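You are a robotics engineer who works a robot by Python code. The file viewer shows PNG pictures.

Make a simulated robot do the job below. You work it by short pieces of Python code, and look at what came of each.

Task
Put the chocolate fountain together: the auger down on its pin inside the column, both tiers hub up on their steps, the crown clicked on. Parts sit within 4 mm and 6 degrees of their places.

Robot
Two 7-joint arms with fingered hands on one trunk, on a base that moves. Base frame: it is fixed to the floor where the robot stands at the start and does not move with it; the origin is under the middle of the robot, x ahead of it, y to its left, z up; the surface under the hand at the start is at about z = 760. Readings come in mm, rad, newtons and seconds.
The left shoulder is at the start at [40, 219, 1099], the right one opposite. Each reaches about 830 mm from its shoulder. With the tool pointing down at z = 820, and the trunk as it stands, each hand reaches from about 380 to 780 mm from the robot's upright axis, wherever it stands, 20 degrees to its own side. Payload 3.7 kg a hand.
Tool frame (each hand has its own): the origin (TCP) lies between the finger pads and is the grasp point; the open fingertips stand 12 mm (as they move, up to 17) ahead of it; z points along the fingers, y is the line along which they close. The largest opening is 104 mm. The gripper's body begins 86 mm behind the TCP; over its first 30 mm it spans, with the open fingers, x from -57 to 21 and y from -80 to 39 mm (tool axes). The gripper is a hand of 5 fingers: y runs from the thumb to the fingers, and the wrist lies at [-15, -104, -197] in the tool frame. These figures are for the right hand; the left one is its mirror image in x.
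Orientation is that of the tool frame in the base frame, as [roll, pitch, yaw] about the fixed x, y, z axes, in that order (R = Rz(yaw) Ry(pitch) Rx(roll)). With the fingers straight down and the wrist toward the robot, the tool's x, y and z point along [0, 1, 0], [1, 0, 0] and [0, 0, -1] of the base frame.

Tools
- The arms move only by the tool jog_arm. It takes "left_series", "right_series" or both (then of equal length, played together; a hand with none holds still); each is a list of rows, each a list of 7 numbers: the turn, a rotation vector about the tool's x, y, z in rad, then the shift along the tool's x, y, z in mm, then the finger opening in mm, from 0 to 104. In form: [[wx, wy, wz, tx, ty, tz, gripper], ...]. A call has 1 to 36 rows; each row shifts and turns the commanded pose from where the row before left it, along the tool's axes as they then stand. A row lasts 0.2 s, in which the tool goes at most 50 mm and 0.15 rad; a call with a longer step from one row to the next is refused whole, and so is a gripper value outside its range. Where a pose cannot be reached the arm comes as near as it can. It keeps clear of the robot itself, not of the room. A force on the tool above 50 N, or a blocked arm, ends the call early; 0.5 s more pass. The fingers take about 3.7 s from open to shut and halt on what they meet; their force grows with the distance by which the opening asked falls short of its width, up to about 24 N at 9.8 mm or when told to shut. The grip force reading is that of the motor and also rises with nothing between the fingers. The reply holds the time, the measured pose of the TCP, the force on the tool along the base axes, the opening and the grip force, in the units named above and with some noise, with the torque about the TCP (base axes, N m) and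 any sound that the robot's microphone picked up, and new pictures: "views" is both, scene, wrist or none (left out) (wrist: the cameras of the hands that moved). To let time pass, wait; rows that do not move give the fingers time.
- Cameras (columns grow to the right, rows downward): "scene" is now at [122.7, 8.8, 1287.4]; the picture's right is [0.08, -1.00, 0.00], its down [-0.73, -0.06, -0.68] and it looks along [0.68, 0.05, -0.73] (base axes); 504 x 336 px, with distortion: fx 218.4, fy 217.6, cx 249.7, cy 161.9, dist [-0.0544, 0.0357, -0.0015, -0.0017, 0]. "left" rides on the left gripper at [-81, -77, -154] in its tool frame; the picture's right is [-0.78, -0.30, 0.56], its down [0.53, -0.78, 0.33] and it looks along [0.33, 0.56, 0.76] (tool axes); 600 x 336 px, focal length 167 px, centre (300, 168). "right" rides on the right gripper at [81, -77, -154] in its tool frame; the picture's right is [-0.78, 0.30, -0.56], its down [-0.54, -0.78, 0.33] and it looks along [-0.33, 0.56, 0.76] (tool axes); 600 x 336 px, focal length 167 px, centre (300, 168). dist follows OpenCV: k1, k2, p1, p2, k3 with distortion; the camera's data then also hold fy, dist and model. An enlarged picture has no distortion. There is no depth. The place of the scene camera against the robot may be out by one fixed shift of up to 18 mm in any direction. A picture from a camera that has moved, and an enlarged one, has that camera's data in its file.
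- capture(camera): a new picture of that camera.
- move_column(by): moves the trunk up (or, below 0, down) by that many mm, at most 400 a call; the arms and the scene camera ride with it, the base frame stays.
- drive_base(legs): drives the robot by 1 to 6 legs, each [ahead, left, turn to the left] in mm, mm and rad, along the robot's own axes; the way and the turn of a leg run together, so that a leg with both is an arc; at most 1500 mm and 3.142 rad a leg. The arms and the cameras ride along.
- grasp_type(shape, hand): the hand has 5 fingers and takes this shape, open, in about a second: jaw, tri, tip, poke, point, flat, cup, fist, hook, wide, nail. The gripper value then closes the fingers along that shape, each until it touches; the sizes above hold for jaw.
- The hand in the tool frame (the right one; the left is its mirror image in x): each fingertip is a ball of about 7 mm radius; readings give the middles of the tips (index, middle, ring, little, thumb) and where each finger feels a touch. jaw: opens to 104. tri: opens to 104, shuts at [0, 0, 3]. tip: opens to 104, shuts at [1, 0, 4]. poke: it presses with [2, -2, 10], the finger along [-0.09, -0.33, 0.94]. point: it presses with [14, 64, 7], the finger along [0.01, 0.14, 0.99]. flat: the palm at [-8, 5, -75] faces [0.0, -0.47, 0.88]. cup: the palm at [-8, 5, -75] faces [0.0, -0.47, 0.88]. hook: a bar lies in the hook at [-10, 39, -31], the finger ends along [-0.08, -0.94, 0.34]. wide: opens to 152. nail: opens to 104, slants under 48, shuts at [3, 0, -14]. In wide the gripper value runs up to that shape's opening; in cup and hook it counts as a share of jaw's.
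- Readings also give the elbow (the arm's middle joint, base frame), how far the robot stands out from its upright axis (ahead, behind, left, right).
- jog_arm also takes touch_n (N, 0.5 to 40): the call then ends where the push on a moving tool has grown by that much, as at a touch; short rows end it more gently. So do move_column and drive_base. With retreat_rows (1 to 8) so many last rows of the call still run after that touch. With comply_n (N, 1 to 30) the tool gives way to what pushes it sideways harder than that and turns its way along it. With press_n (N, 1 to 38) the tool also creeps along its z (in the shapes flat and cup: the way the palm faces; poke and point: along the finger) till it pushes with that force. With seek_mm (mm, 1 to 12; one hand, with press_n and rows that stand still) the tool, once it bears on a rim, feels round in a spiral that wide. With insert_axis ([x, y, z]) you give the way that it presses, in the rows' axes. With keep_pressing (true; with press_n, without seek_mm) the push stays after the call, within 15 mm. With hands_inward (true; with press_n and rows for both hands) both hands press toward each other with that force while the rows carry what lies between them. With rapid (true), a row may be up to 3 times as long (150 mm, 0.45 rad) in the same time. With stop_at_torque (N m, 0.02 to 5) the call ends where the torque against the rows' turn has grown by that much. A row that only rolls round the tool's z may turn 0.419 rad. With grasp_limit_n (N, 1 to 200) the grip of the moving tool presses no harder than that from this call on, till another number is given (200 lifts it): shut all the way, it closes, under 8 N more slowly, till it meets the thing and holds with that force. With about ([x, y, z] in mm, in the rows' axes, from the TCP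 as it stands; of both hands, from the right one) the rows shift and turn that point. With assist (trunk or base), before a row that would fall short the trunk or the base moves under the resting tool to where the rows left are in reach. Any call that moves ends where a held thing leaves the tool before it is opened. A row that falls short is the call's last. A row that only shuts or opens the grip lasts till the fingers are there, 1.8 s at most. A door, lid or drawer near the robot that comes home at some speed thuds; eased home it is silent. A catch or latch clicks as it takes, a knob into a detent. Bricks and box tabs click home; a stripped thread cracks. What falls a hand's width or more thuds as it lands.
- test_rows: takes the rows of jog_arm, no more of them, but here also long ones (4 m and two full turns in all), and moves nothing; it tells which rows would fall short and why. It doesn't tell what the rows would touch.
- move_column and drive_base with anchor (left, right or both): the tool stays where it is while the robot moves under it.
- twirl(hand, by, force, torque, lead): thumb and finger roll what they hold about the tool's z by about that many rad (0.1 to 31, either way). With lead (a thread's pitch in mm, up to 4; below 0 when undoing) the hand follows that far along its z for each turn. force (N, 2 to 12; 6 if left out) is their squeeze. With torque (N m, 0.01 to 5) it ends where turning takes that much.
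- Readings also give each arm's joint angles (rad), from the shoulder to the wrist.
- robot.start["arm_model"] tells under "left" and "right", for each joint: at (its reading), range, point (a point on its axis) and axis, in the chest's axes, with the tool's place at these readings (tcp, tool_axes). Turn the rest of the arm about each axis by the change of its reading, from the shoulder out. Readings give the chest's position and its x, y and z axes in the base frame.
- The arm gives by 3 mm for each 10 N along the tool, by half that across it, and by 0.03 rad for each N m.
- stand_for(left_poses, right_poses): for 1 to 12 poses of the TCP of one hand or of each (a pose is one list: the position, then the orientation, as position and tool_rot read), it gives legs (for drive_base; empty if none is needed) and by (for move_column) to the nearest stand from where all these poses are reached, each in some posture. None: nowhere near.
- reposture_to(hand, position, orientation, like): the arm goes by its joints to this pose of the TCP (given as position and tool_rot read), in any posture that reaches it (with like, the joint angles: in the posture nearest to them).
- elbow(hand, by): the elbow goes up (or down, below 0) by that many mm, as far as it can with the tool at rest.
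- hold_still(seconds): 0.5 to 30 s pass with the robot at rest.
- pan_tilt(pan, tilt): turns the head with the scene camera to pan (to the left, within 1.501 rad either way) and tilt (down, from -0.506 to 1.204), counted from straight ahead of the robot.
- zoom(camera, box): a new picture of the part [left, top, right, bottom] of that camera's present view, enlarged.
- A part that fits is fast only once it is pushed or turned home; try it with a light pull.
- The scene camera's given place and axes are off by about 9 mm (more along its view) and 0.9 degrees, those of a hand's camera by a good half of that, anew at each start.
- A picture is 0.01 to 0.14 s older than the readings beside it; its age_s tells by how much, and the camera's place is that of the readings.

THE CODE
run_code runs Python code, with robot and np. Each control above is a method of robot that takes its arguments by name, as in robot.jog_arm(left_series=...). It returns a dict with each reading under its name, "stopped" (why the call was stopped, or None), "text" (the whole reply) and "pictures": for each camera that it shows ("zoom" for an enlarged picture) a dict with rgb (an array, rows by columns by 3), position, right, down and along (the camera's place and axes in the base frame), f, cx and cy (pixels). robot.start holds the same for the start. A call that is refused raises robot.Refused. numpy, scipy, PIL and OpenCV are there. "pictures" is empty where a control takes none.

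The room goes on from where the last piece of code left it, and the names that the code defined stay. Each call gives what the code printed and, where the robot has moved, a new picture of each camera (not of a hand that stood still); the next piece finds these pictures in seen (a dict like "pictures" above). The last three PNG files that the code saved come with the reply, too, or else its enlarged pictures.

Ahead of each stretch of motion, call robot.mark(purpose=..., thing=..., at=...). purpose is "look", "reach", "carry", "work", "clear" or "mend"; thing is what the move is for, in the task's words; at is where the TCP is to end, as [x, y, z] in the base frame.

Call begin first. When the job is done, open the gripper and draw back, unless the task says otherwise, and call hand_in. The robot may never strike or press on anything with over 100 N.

Request:
begin()

```text
The code runs in /workdir/runs/start0.
t: 0.0
left_position: [464.2, 364.0, 1114.2]
left_tool_rot: [-3.14, 0.002, 1.571]
left_contact_force: [0.5, -0.1, -0.1]
left_wrist_torque: [0.02, 0.01, -0.03]
left_gripper_width: 103.7
left_gripper_force: 0.1
left_shape: jaw
left_fingertips: [[-5.6, 57.5, 3.0], [11.1, 59.7, 4.0], [28.4, 59.6, -0.1], [42.4, 56.9, -18.8], [0.2, -59.4, 2.3]]
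left_joint angles: [1.419, 1.072, -0.583, 1.782, 1.265, -1.88, 0.483]
left_elbow: [199.7, 491.7, 1091.0]
right_position: [497.5, -163.8, 1055.0]
right_tool_rot: [-3.141, 0.0, 1.571]
right_contact_force: [-1.0, -0.3, -0.8]
right_wrist_torque: [-0.02, -0.02, -0.01]
right_gripper_width: 103.7
right_gripper_force: 0.0
right_shape: jaw
right_fingertips: [[6.3, 58.0, 2.3], [-10.6, 58.7, 3.1], [-28.6, 59.4, -0.2], [-42.8, 57.1, -18.5], [-0.7, -58.5, 2.1]]
right_joint angles: [1.548, 0.707, -1.005, 1.913, -2.014, 1.806, -2.133]
right_elbow: [292.1, -412.0, 1105.7]
trunk travel left (down, up): [-337.0, 135.0]
robot x, y, heading: [2.5, 1.7, 0.001]
stands out: [573.0, 381.0, 569.0, 487.0]
chest position: [1.5, 0.2, 1098.2]
chest axes: [[1.0, 0.0, -0.0018], [0.0, 1.0, -0.0008], [0.0018, 0.0008, 1.0]]
head pan, tilt: [0.077, 0.819]
at 0 s; pictures: scene, right, left
```

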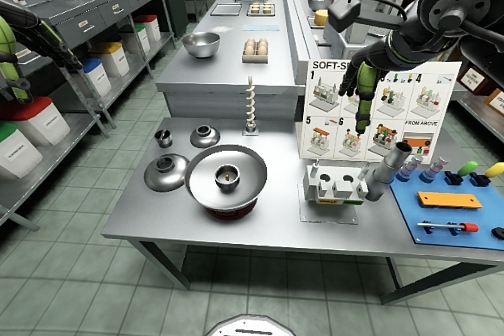

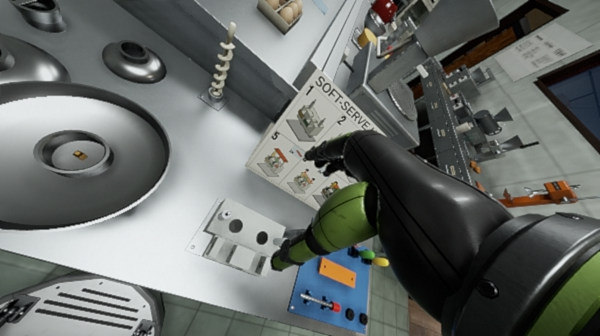

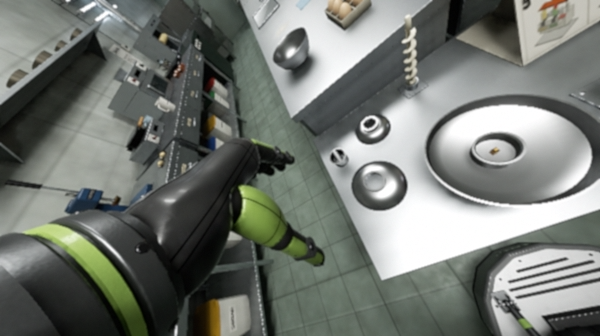

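```python
import numpy as np
from PIL import Image
print(robot.start.keys())
for k,v in robot.start['pictures'].items():
    print(k,{a:(b if a!='rgb' else b.shape) for a,b in v.items()})
z=robot.zoom(camera='scene',box=[130,60,310,230])
print(z['text'])
print({a:(b if a!='rgb' else b.shape) for a,b in z['pictures']['zoom'].items()})
z2=robot.zoom(camera='scene',box=[280,40,504,240])
```

```text
dict_keys(['stopped', 'text', 't', 'left_position', 'left_tool_rot', 'left_contact_force', 'left_wrist_torque', 'left_gripper_width', 'left_gripper_force', 'left_shape', 'left_fingertips', 'left_joint angles', 'left_elbow', 'right_position', 'right_tool_rot', 'right_contact_force', 'right_wrist_torque', 'right_gripper_width', 'right_gripper_force', 'right_shape', 'right_fingertips', 'right_joint angles', 'right_elbow', 'trunk travel left (down, up)', 'robot x, y, heading', 'stands out', 'chest position', 'chest axes', 'head pan, tilt', 'pictures', 'arm_model'])
scene {'position': array([ 122.7,    8.8, 1287.4]), 'right': array([ 7.69e-02, -9.97e-01,  6.00e-04]), 'down': array([-0.7297, -0.0567, -0.6814]), 'along': array([ 0.6794,  0.0519, -0.7319]), 'f': 218.4, 'cx': 249.7, 'cy': 161.9, 'fy': 217.6, 'dist': array([-0.0544,  0.0357, -0.0015, -0.0017,  0.    ]), 'model': 'radial', 'age_s': 0.035, 'rgb': (336, 504, 3)}
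right {'position': array([ 419.5,  -81.2, 1209.8]), 'right': array([ 0.2969, -0.776 ,  0.5565]), 'down': array([-0.7772, -0.535 , -0.3313]), 'along': array([ 0.5547, -0.334 , -0.762 ]), 'f': 166.7, 'cx': 300.0, 'cy': 168.0, 'age_s': 0.021, 'rgb': (336, 600, 3)}
left {'position': array([ 387.2,  282.8, 1268.4]), 'right': array([-0.2968, -0.7771, -0.5549]), 'down': array([-0.7773,  0.5343, -0.3323]), 'along': array([ 0.5547,  0.3327, -0.7627]), 'f': 166.7, 'cx': 300.0, 'cy': 168.0, 'age_s': 0.019, 'rgb': (336, 600, 3)}
1.91 times; it has an f, cx and cy of its own
{'position': array([ 122.7,    8.8, 1287.4]), 'right': array([ 7.69e-02, -9.97e-01,  6.00e-04]), 'down': array([-0.7297, -0.0567, -0.6814]), 'along': array([ 0.6794,  0.0519, -0.7319]), 'f': 418.1, 'cx': 309.6, 'cy': 198.5, 'age_s': 0.035, 'rgb': (332, 504, 3)}
at 0 s; pictures: 002_zoom.png, 003_zoom.png
```

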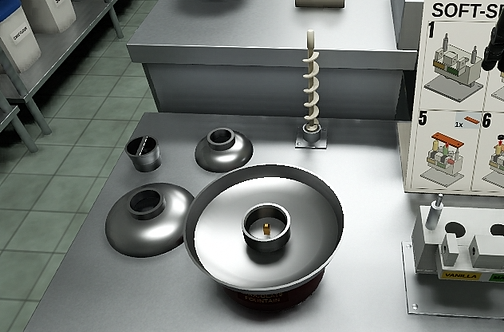

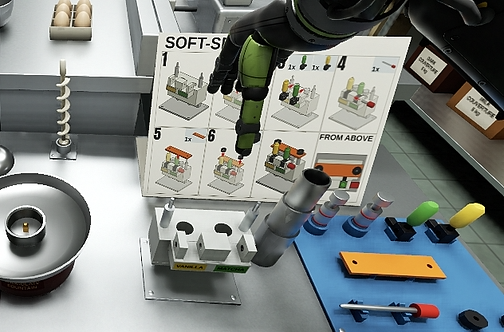

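```python
Z={}
def zm(name,cam,box,scale=2):
    z=robot.zoom(camera=cam,box=box)
    p=z['pictures']['zoom']; Z[name]=p
    im=Image.fromarray(p['rgb']); im=im.resize((im.width*scale,im.height*scale),Image.LANCZOS); im.save(name+'.png')
    print(name,p['rgb'].shape,p['f'],p['cx'],p['cy'])
    return p
zm('col','scene',[335,130,440,210])
zm('base','scene',[175,140,280,225])
zm('tiers','scene',[135,115,240,200])
```

```text
col (332, 504, 3) 880.7 -315.7 131.1
base (332, 504, 3) 841.7 338.3 84.9
tiers (332, 504, 3) 839.3 493.4 182.4
at 0 s; pictures: col.png, base.png, tiers.png
```

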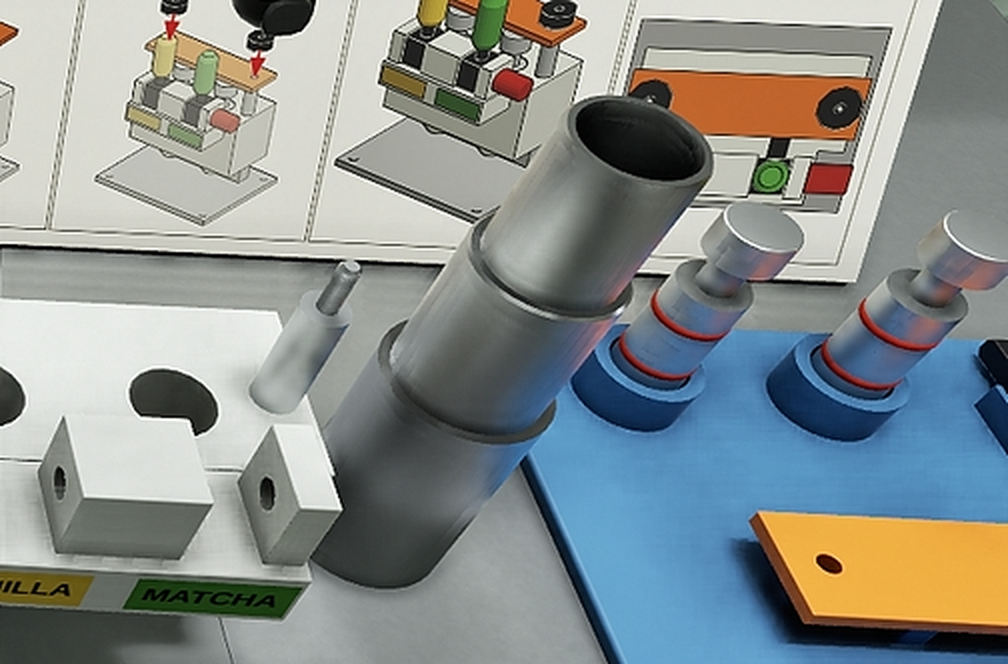

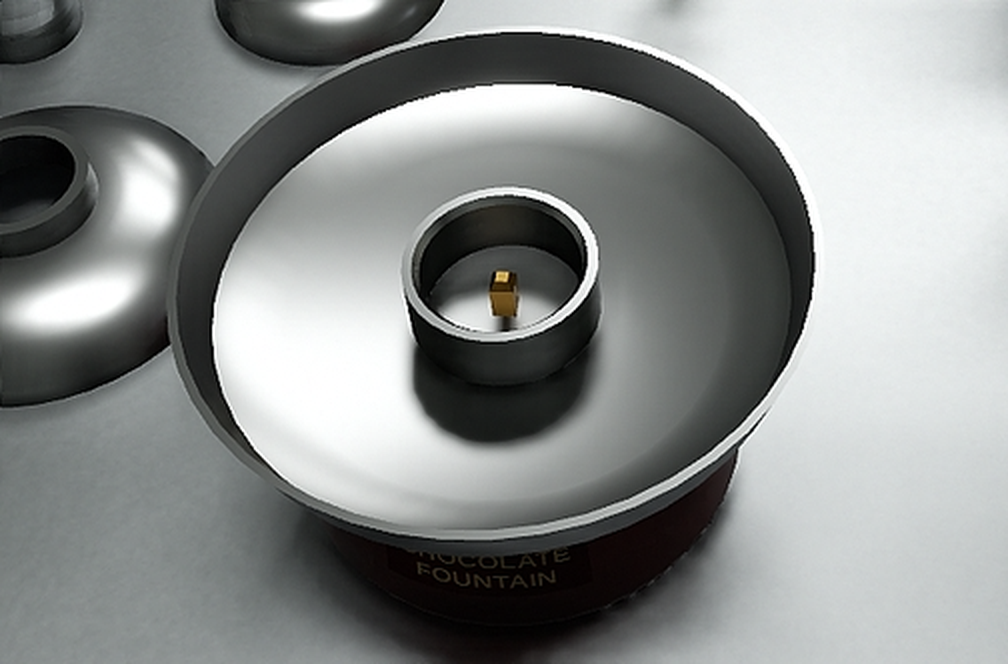

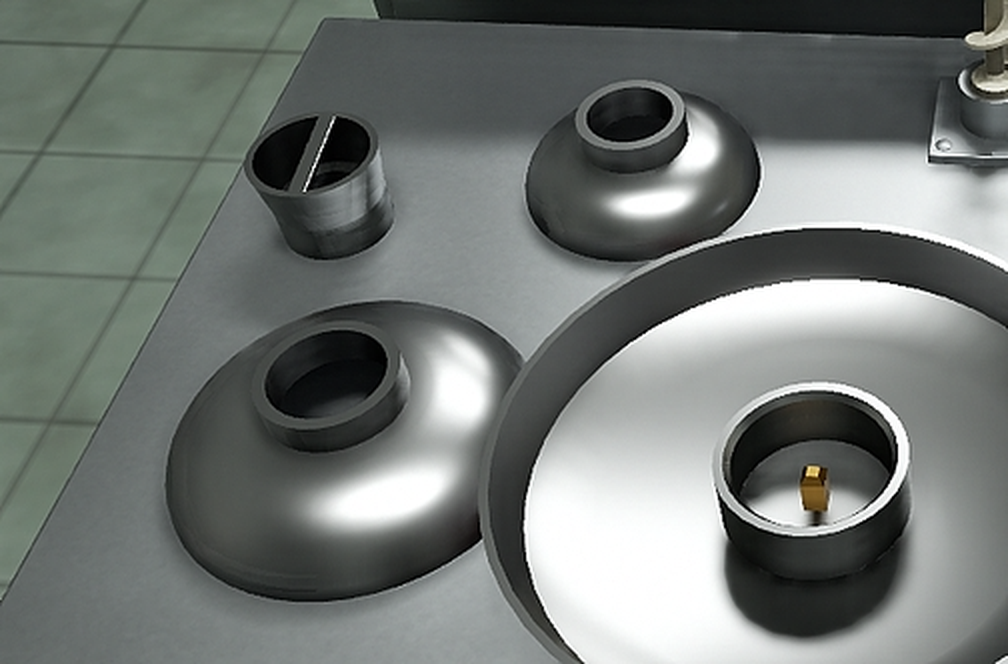

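```python
zm('auger','scene',[205,70,300,140])
zm('pin','scene',[205,160,250,195])
zm('crown','scene',[145,122,190,152])
```

```text
auger (332, 504, 3) 1017.6 238.0 434.0
pin (332, 504, 3) 2052.8 460.8 17.8
crown (332, 504, 3) 2379.4 1153.4 440.0
at 0 s; pictures: auger.png, pin.png, crown.png
```

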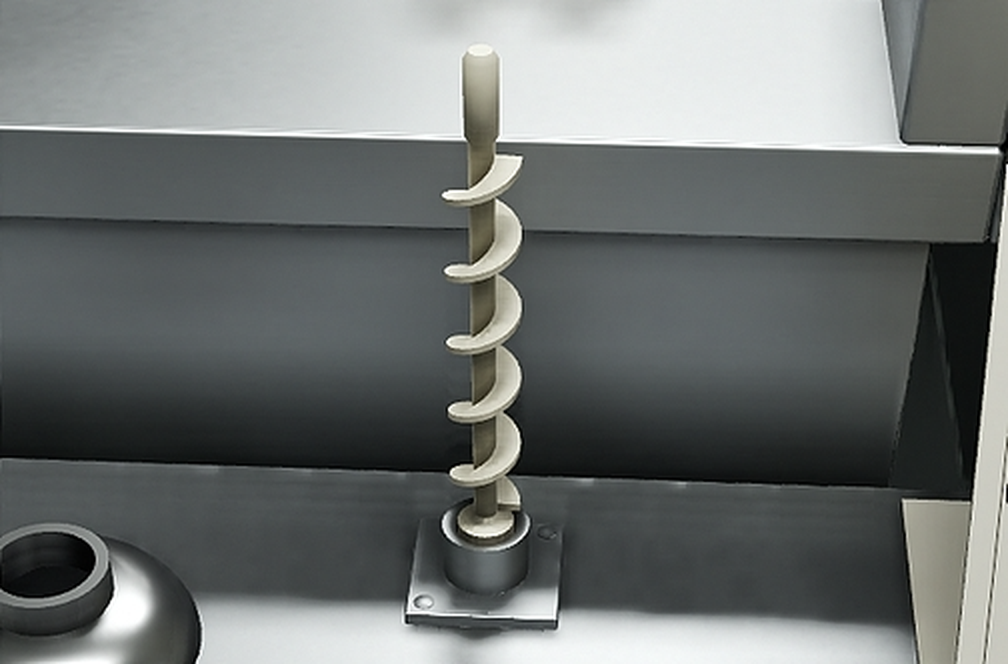

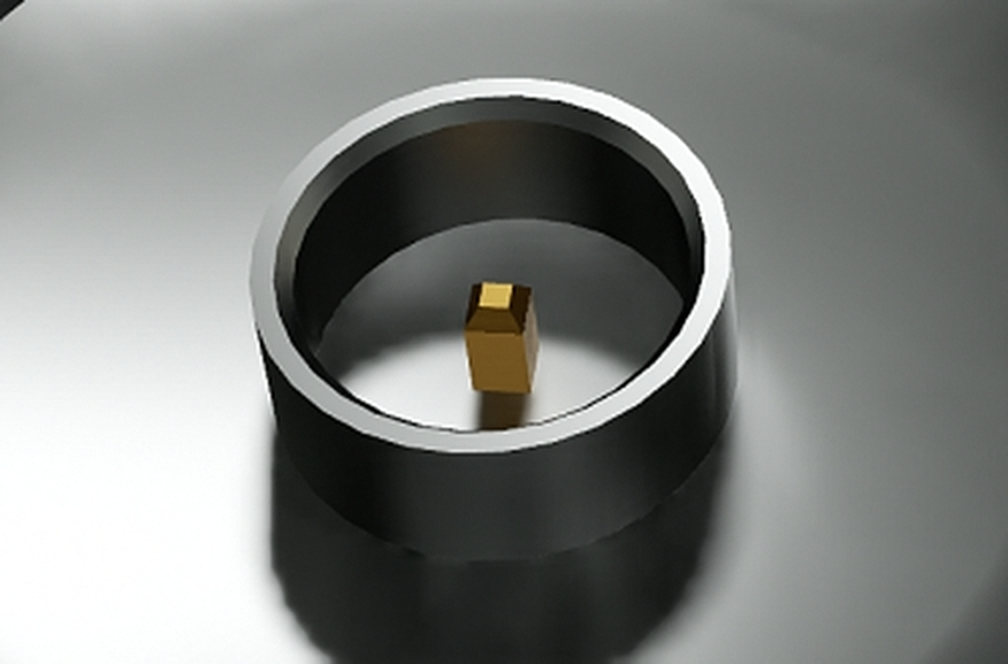

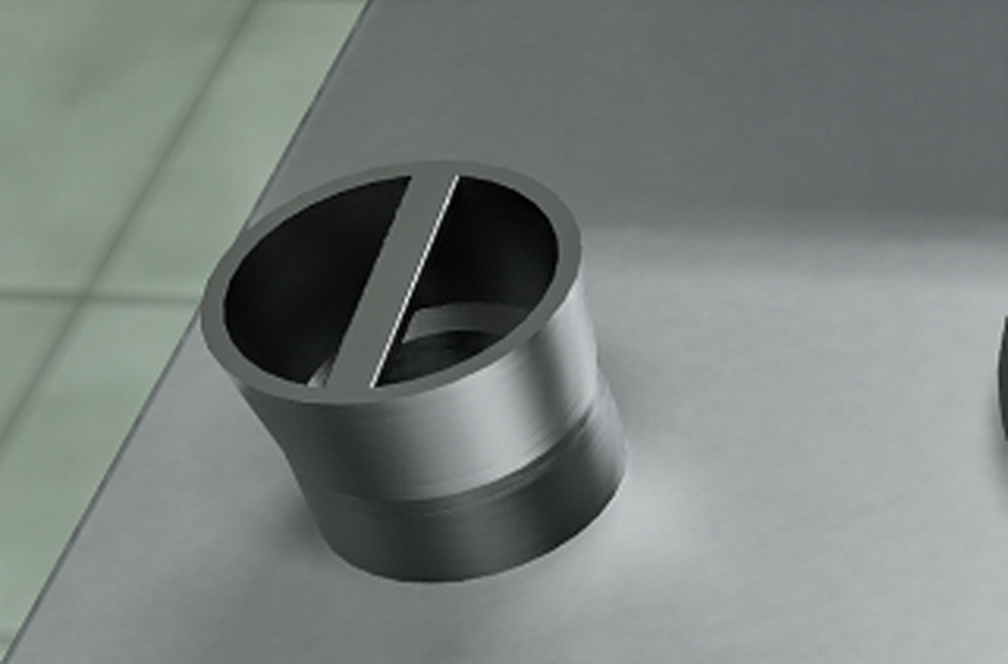

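```python
zm('r_base','right',[20,115,140,195])
zm('r_auger','right',[150,10,300,120])
zm('l_base','left',[440,110,560,190])
```

```text
r_base (336, 600, 3) 700.2 1224.0 222.6
r_auger (336, 600, 3) 509.2 529.1 482.6
l_base (336, 600, 3) 700.2 -540.0 243.6
at 0 s; pictures: r_base.png, r_auger.png, l_base.png
```

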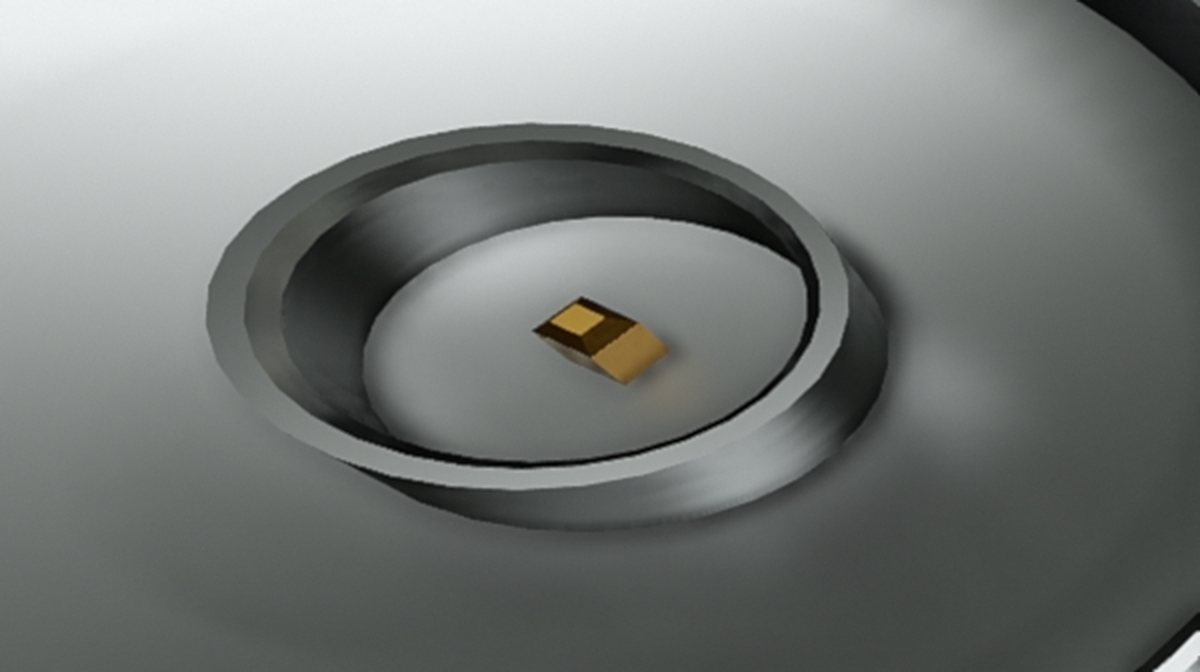

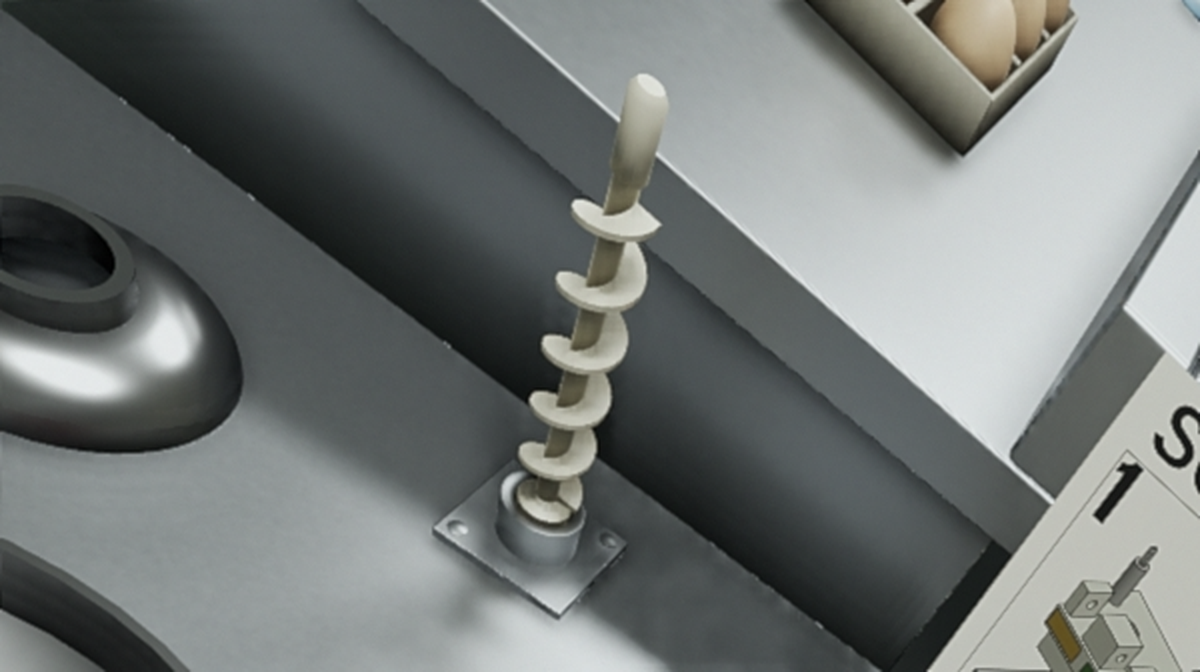

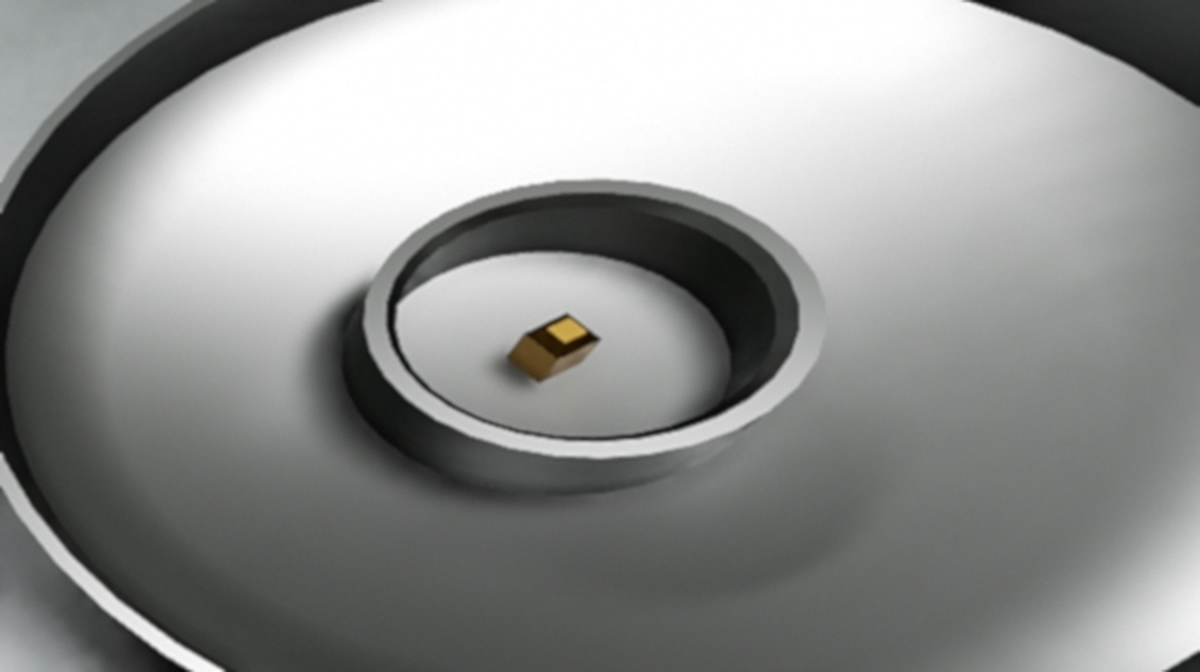

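```python
zm('l_tiers','left',[315,100,435,215])
zm('l_auger','left',[350,5,480,110])
zm('r_tiers','right',[0,0,180,100])
def ray(p,u,v,s=2):
    # u,v in the saved (x s) picture
    u=(u+0.5)/s-0.5; v=(v+0.5)/s-0.5
    d=p['along']+p['right']*(u-p['cx'])/p['f']+p['down']*(v-p['cy'])/p.get('fy',p['f'])
    return np.array(p['position'],float),d/np.linalg.norm(d)
def tri(rays):
    A=np.zeros((3,3));b=np.zeros(3)
    for o,d in rays:
        M=np.eye(3)-np.outer(d,d);A+=M;b+=M@o
    x=np.linalg.solve(A,b)
    return x,[round(float(np.linalg.norm(np.cross(x-o,d))),1) for o,d in rays]
def onz(r,z):
    o,d=r; return o+d*(z-o[2])/d[2]
def proj(p,X,s=2):
    X=np.atleast_2d(X)-p['position']
    zz=X@p['along']; u=X@p['right']/zz*p['f']+p['cx']; v=X@p['down']/zz*p.get('fy',p['f'])+p['cy']
    return np.stack([(u+0.5)*s-0.5,(v+0.5)*s-0.5],1)
np.set_printoptions(precision=1,suppress=True)
R=[ray(Z['pin'],496,296),ray(Z['r_base'],577,319),ray(Z['l_base'],566,330)]
print('pin',tri(R),tri(R[1:]))
```

```text
l_tiers (336, 600, 3) 487.1 80.9 198.7
l_auger (336, 600, 3) 533.5 -68.0 521.6
r_tiers (336, 600, 3) 555.7 1000.0 560.0
pin (array([472.5,  94.2, 859.2]), [3.7, 2.9, 2.3]) (array([473.1,  94.8, 864.2]), [0.2, 0.2])
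at 0 s; pictures: l_tiers.png, l_auger.png, r_tiers.png
```

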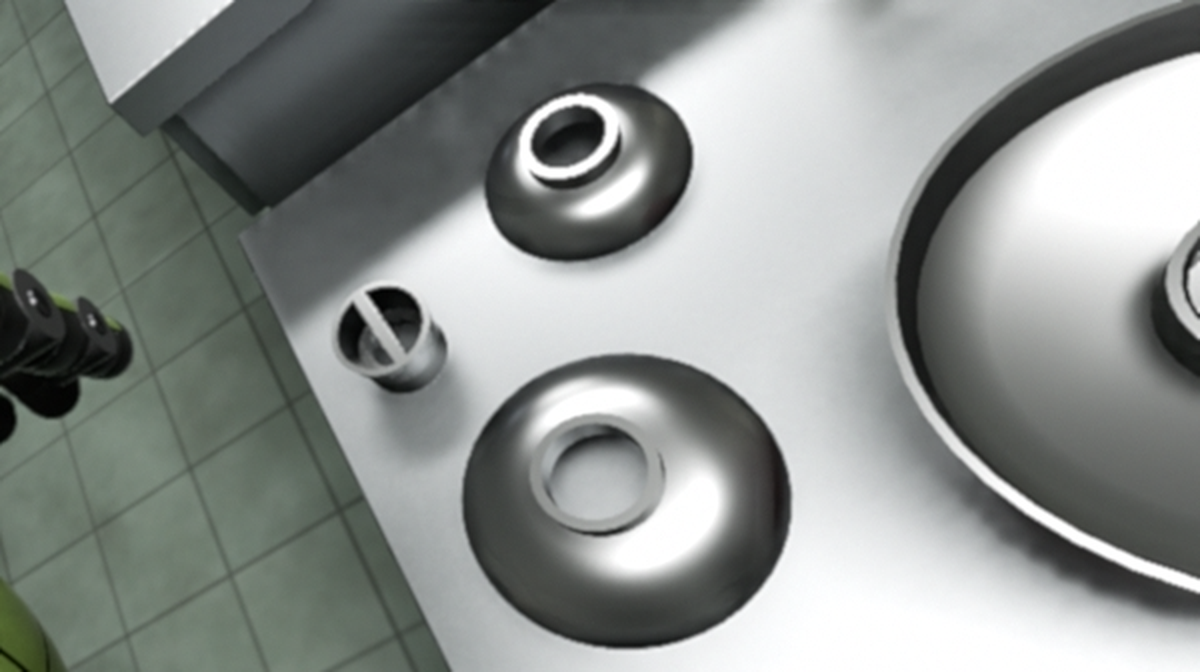

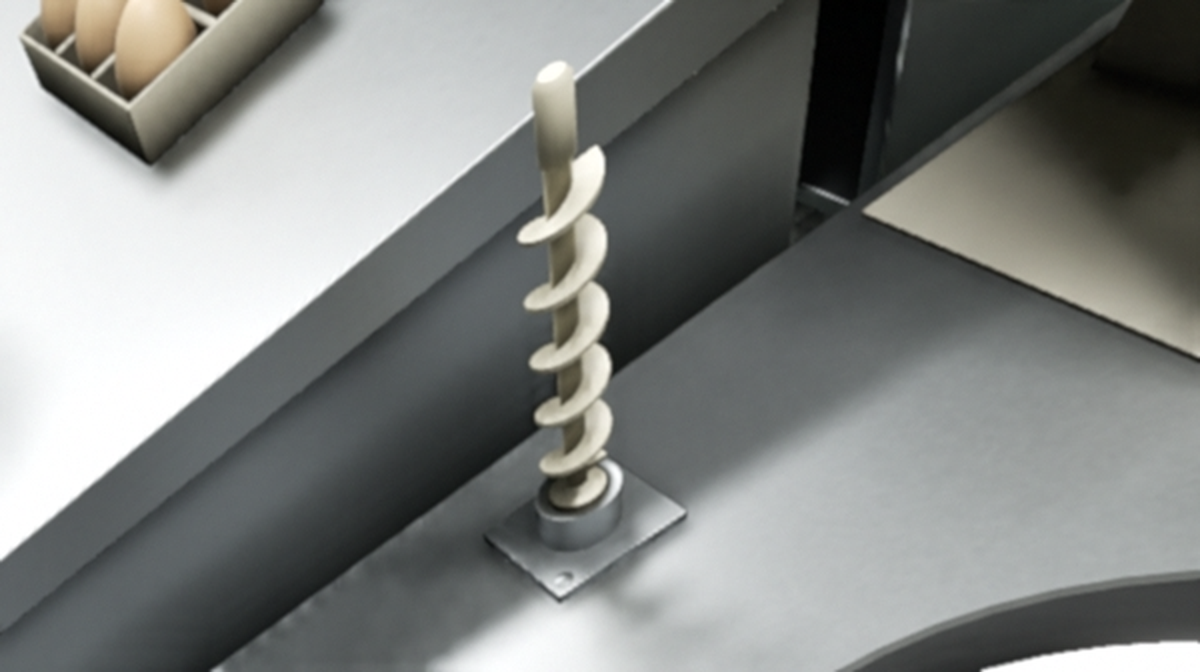

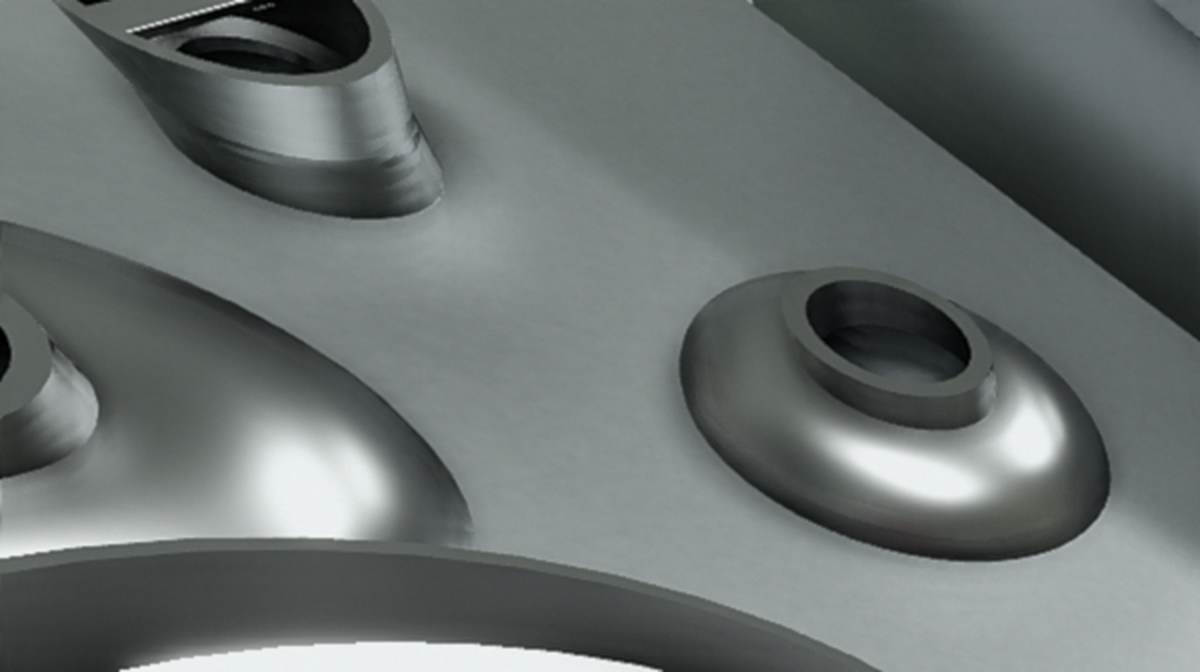

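```python
zm('s_kit','scene',[285,150,395,235])
zm('r_kit','right',[170,180,330,290])
zm('r_mat','right',[270,235,410,336])
```

```text
s_kit (332, 504, 3) 830.1 -98.4 45.6
r_kit (336, 600, 3) 509.2 452.7 -36.7
r_mat (336, 600, 3) 554.6 166.9 -222.9
at 0 s; pictures: s_kit.png, r_kit.png, r_mat.png
```

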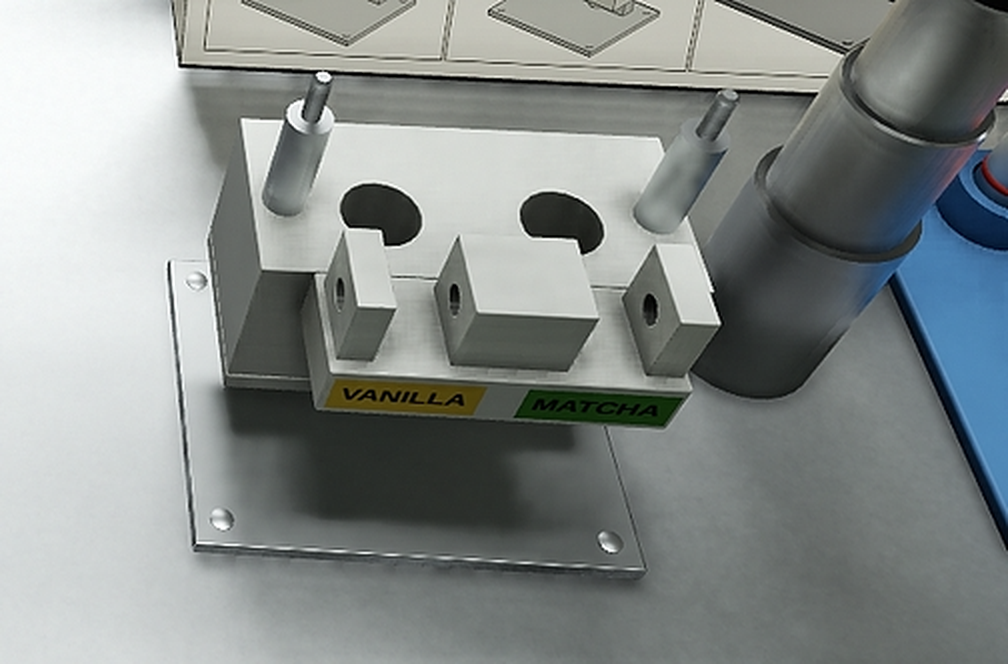

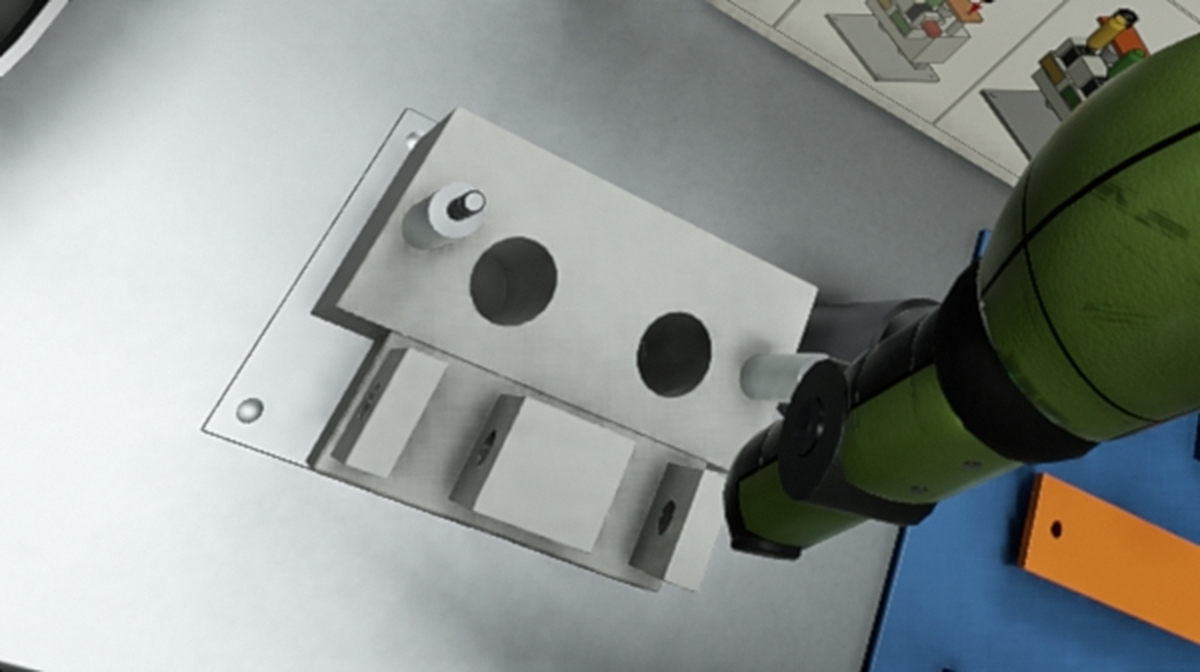

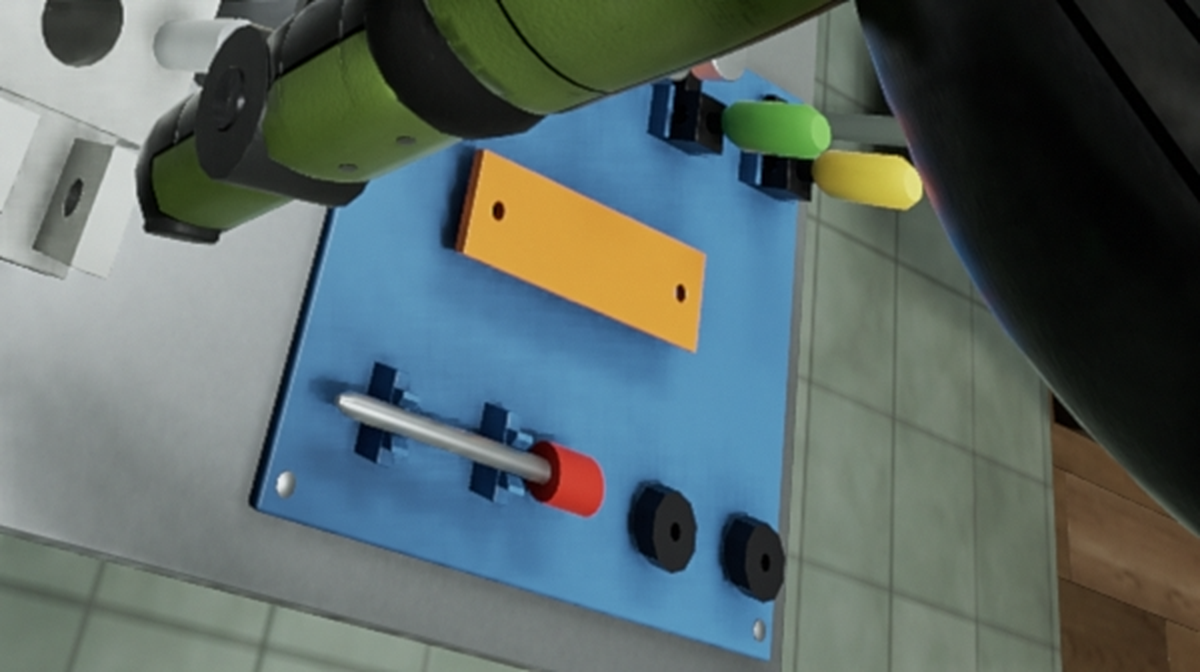

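```python
zm('s_corner','scene',[80,190,180,260])
zm('l_corner','left',[340,230,460,300])
zm('s_mat','scene',[395,160,504,250])
```

```text
s_corner (332, 504, 3) 1001.9 808.9 -130.2
l_corner (336, 600, 3) 800.2 -180.0 -297.6
s_mat (332, 504, 3) 782.0 -474.9 6.4
at 0 s; pictures: s_corner.png, l_corner.png, s_mat.png
```

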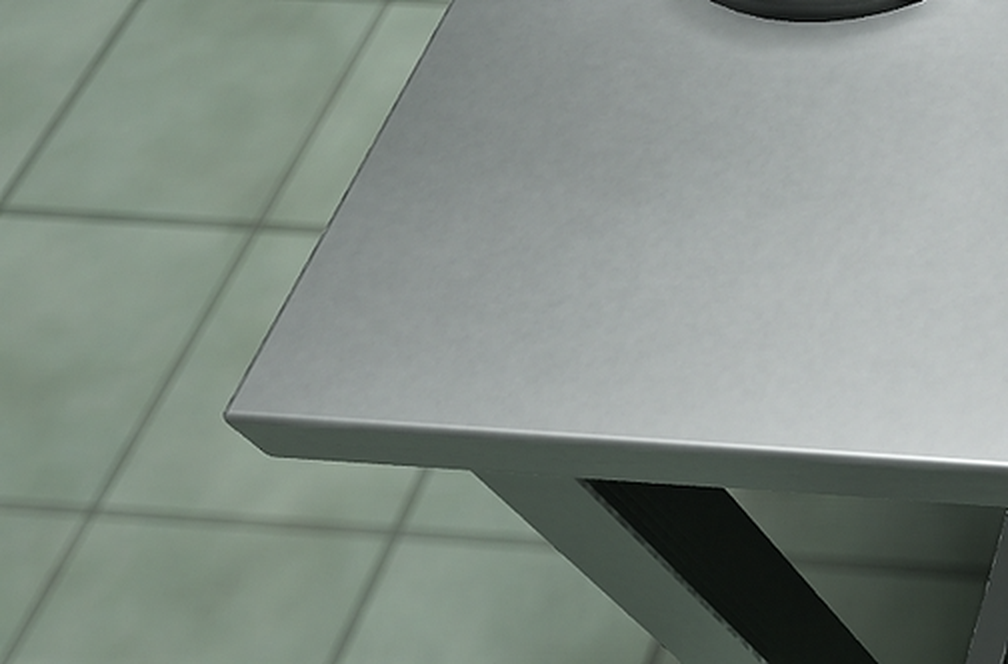

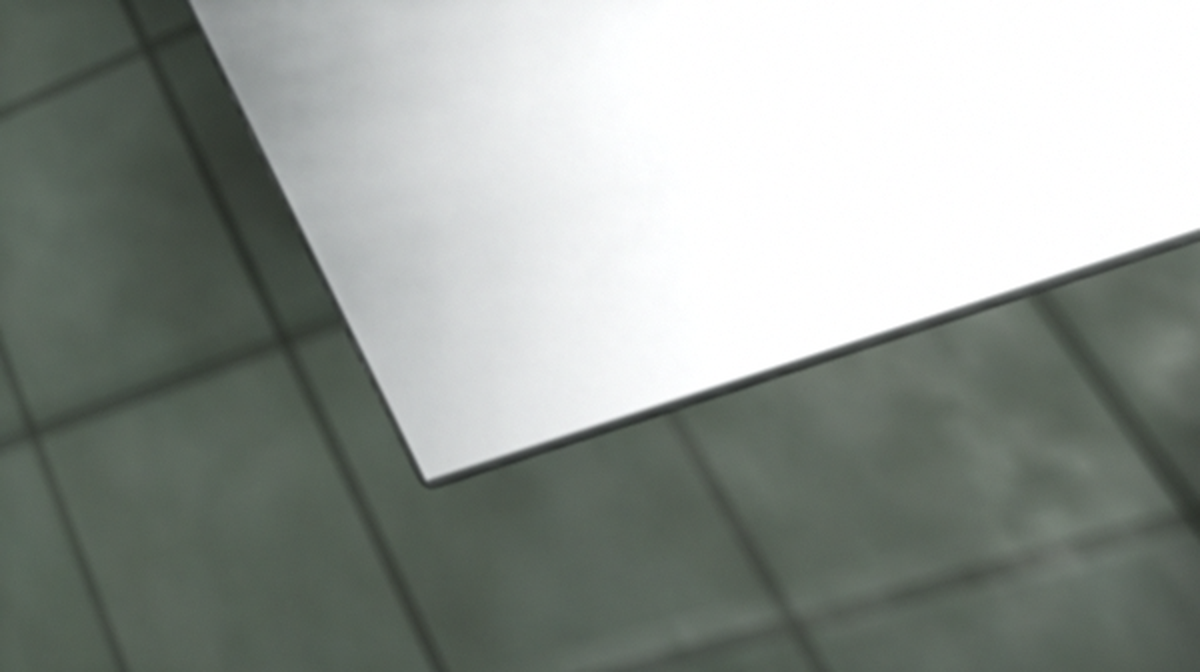

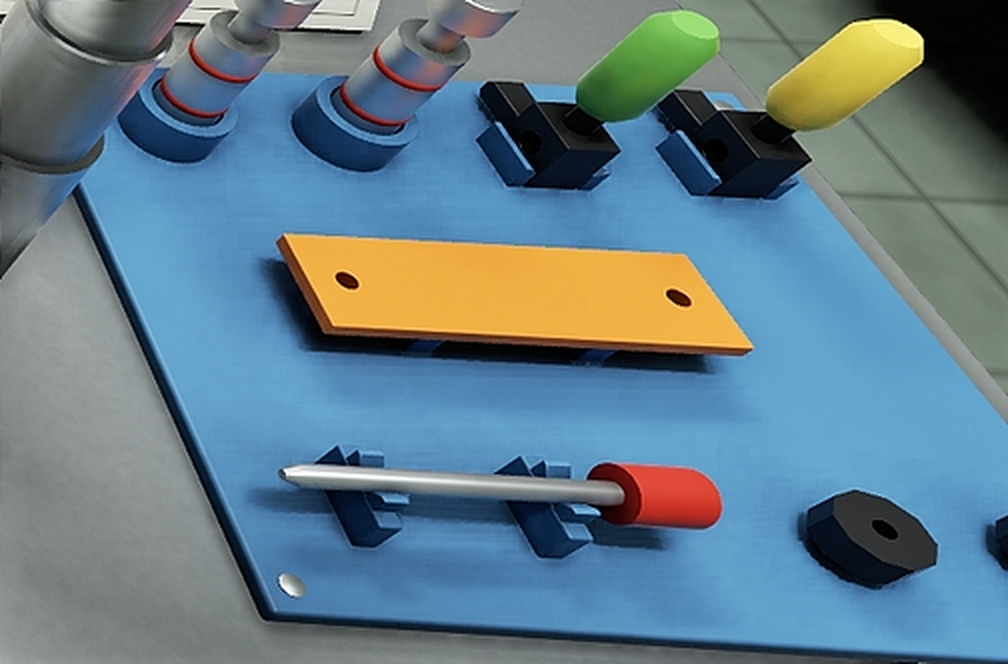

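```python
from scipy.optimize import least_squares
from scipy.spatial.transform import Rotation as Rot
CAM={}
def camof(n):
    if n in CAM: return CAM[n]
    return 'right' if n.startswith('r_') else 'left' if n.startswith('l_') else 'scene'
OBS={
'pin':[('pin',496,296),('r_base',577,319),('l_base',566,330)],
'augtop':[('auger',481,50),('r_auger',648,86),('l_auger',553,71)],
'riv1':[('auger',424,601),('r_auger',457,527),('l_auger',564,578)],
'riv2':[('auger',546,532),('r_auger',608,540)],
'stNL':[('auger',405,614),('r_auger',433,529),('l_auger',560,596)],
'stNR':[('auger',557,619),('r_auger',557,612),('l_auger',686,512)],
'tFL':[('tiers',325,18),('l_tiers',241,234)],
'tNL':[('s_corner',227,412),('l_corner',428,482)],
'small':[('tiers',630,114),('l_tiers',568,137),('r_tiers',887,330)],
'large':[('tiers',326,374),('l_tiers',594,473)],
'crown':[('crown',393,278),('l_tiers',382,330)],
'k1':[('s_kit',222,519),('r_kit',249,410)],
'k2':[('s_kit',323,77),('r_kit',474,201)],
'k3':[('s_kit',241,118),('r_kit',459,107)],
'k4':[('s_kit',659,138),('r_kit',818,289)],
'k5':[('s_kit',261,268),('r_kit',337,304)],
'k6':[('s_kit',477,314),('r_kit',473,510)],
'k7':[('s_kit',598,319),('r_kit',590,551)],
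'm1':[('s_mat',347,280),('r_mat',498,210)],
'm2':[('s_mat',678,298),('r_mat',680,293)],
'm3':[('s_mat',291,585),('r_mat',286,484)],
'm4':[('s_mat',884,529),('r_mat',675,531)],
}
CORR={c:np.zeros(6) for c in ['scene','left','right']}
def corr(p,c):
    A=np.stack([p['right'],p['down'],p['along']],1)
    U,_,Vt=np.linalg.svd(A);A=U@Vt
    q=dict(p); q['position']=np.array(p['position'])+A@c[:3]
    B=A@Rot.from_rotvec(c[3:]).as_matrix()
    q['right'],q['down'],q['along']=B[:,0],B[:,1],B[:,2]
    return q
def C(n): return corr(Z[n],CORR[camof(n)])
EXTRA=[lambda P:[(P['tFL'][2]-P['tNL'][2])/0.7,(P['tNL'][2]-760)/4,(P['m1'][2]-P['m2'][2])/0.5,(P['k3'][2]-P['k4'][2])/0.5,(P['k3'][2]-P['k5'][2])/0.5,(P['stNL'][2]-P['tNL'][2]-5)/2,(P['k1'][2]-P['tNL'][2]-5)/2,(P['m3'][2]-P['tNL'][2]-5)/2]]
def bundle(verbose=True):
    names=list(OBS); cs=['scene','left','right']
    X0=np.array([tri([ray(C(n),u,v) for n,u,v in OBS[k]])[0] for k in names])
    x0=np.r_[np.concatenate([CORR[c] for c in cs]),X0.ravel()]
    def res(x):
        cc={c:x[6*i:6*i+6] for i,c in enumerate(cs)}
        P={k:x[18+3*i:21+3*i] for i,k in enumerate(names)}
        r=[];cache={}
        for k in names:
            for n,u,v in OBS[k]:
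                if n not in cache: cache[n]=corr(Z[n],cc[camof(n)])
                sig=max(1.2,Z[n]['f']*2*0.001)
                r+=list((proj(cache[n],P[k])[0]-[u,v])/sig)
        for c in cs:
            st,sr=(9,0.011) if c=='scene' else (3,0.0055)
            r+=list(cc[c][:3]/st)+list(cc[c][3:]/sr)
        for e in EXTRA: r+=list(e(P))
        return np.array(r)
    s=least_squares(res,x0,x_scale=np.r_[np.tile([1,1,1,.002,.002,.002],3),np.ones(len(x0)-18)],loss='soft_l1')
    cov=np.linalg.inv(s.jac.T@s.jac); sd=np.sqrt(np.diag(cov))
    for i,c in enumerate(cs):
        CORR[c]=s.x[6*i:6*i+6]; print(c,CORR[c][:3],np.round(np.degrees(CORR[c][3:]),2).tolist())
    P={k:s.x[18+3*i:21+3*i] for i,k in enumerate(names)}
    if verbose:
      for i,k in enumerate(names):
        print(k,P[k],sd[18+3*i:21+3*i],[np.round(proj(C(n),P[k])[0]-[u,v],1).tolist() for n,u,v in OBS[k]])
    return P
P=bundle()
```

```text
scene [  5.4 -10.6   2.4] [-0.87, -0.27, 0.68]
left [-1.6  0.1 -5.7] [-0.14, -0.37, -0.05]
right [-2.4  0.8  6.5] [-0.6, 0.29, 0.01]
pin [474.7  91.1 856.4] [3.6 3.1 3.5] [[1.4, -2.1], [-0.1, 0.2], [-0.1, 0.2]]
augtop [767.6  51.7 981.8] [4.9 3.3 3.6] [[-0.8, 1.1], [0.5, -0.4], [0.3, 0.2]]
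riv1 [747.1  74.8 766.8] [5.5 3.6 4.2] [[-0.5, -0.7], [-0.0, 0.4], [-0.1, -0.1]]
riv2 [794.5  28.7 765.5] [6.7 3.8 5.3] [[-0.3, -0.3], [0.0, 0.1]]
stNL [740.3  81.2 765.3] [5.5 3.6 4.1] [[1.0, 0.0], [0.1, -0.6], [0.3, 0.6]]
stNR [740.1  22.9 765.9] [5.5 3.7 4.3] [[-3.1, -0.1], [-0.1, 1.1], [-0.3, -0.9]]
tFL [837.1 410.6 760.6] [6.9 5.4 3.9] [[2.0, -0.2], [-0.5, 1.1]]
tNL [338.1 411.1 760.5] [3.7 4.2 3.9] [[0.2, -1.1], [0.1, 0.6]]
small [719.7 215.9 801.1] [5.1 3.7 4. ] [[-0.8, -0.1], [0.0, -0.3], [0.0, 0.2]]
large [549.6 298.6 806.4] [4.  3.7 4. ] [[-0.4, 0.4], [0.1, -0.4]]
crown [680.6 350.9 803.9] [5.1 4.3 4.5] [[-2.9, 3.4], [0.1, -1.2]]
k1 [ 417.4 -114.9  765.2] [3.8 3.7 4.1] [[-0.6, -0.2], [0.2, 0.3]]
k2 [ 475.5 -121.8  928.7] [3.5 3.6 3.6] [[-0.0, -0.0], [0.0, 0.0]]
k3 [ 509.7 -112.3  870.2] [3.8 3.6 3.7] [[0.8, 0.9], [-0.2, -0.5]]
k4 [ 509.8 -249.3  870.2] [4.  4.5 3.7] [[0.2, -0.1], [-0.1, -0.1]]
k5 [ 448.  -111.8  870.1] [3.6 3.6 3.7] [[0.2, -0.4], [-0.1, 0.1]]
k6 [ 415.4 -164.   897. ] [3.5 3.8 3.6] [[0.7, 0.0], [-0.3, -0.2]]
k7 [ 415.7 -197.5  897.2] [3.6 4.  3.6] [[0.1, -0.0], [-0.0, -0.0]]
m1 [ 483.4 -450.7  787.2] [4.6 6.3 4.5] [[-0.4, 0.1], [0.4, 0.1]]
m2 [ 483.2 -567.9  787.2] [4.9 7.5 4.5] [[0.0, 0.1], [-0.0, -0.0]]
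m3 [ 372.1 -393.2  766.8] [4.3 5.7 4.3] [[0.3, 0.3], [-0.2, -0.3]]
m4 [ 397.4 -585.3  783.1] [4.8 7.6 4.6] [[0.0, -0.0], [-0.0, -0.0]]
at 0 s; pictures: none, as the robot has not moved
```

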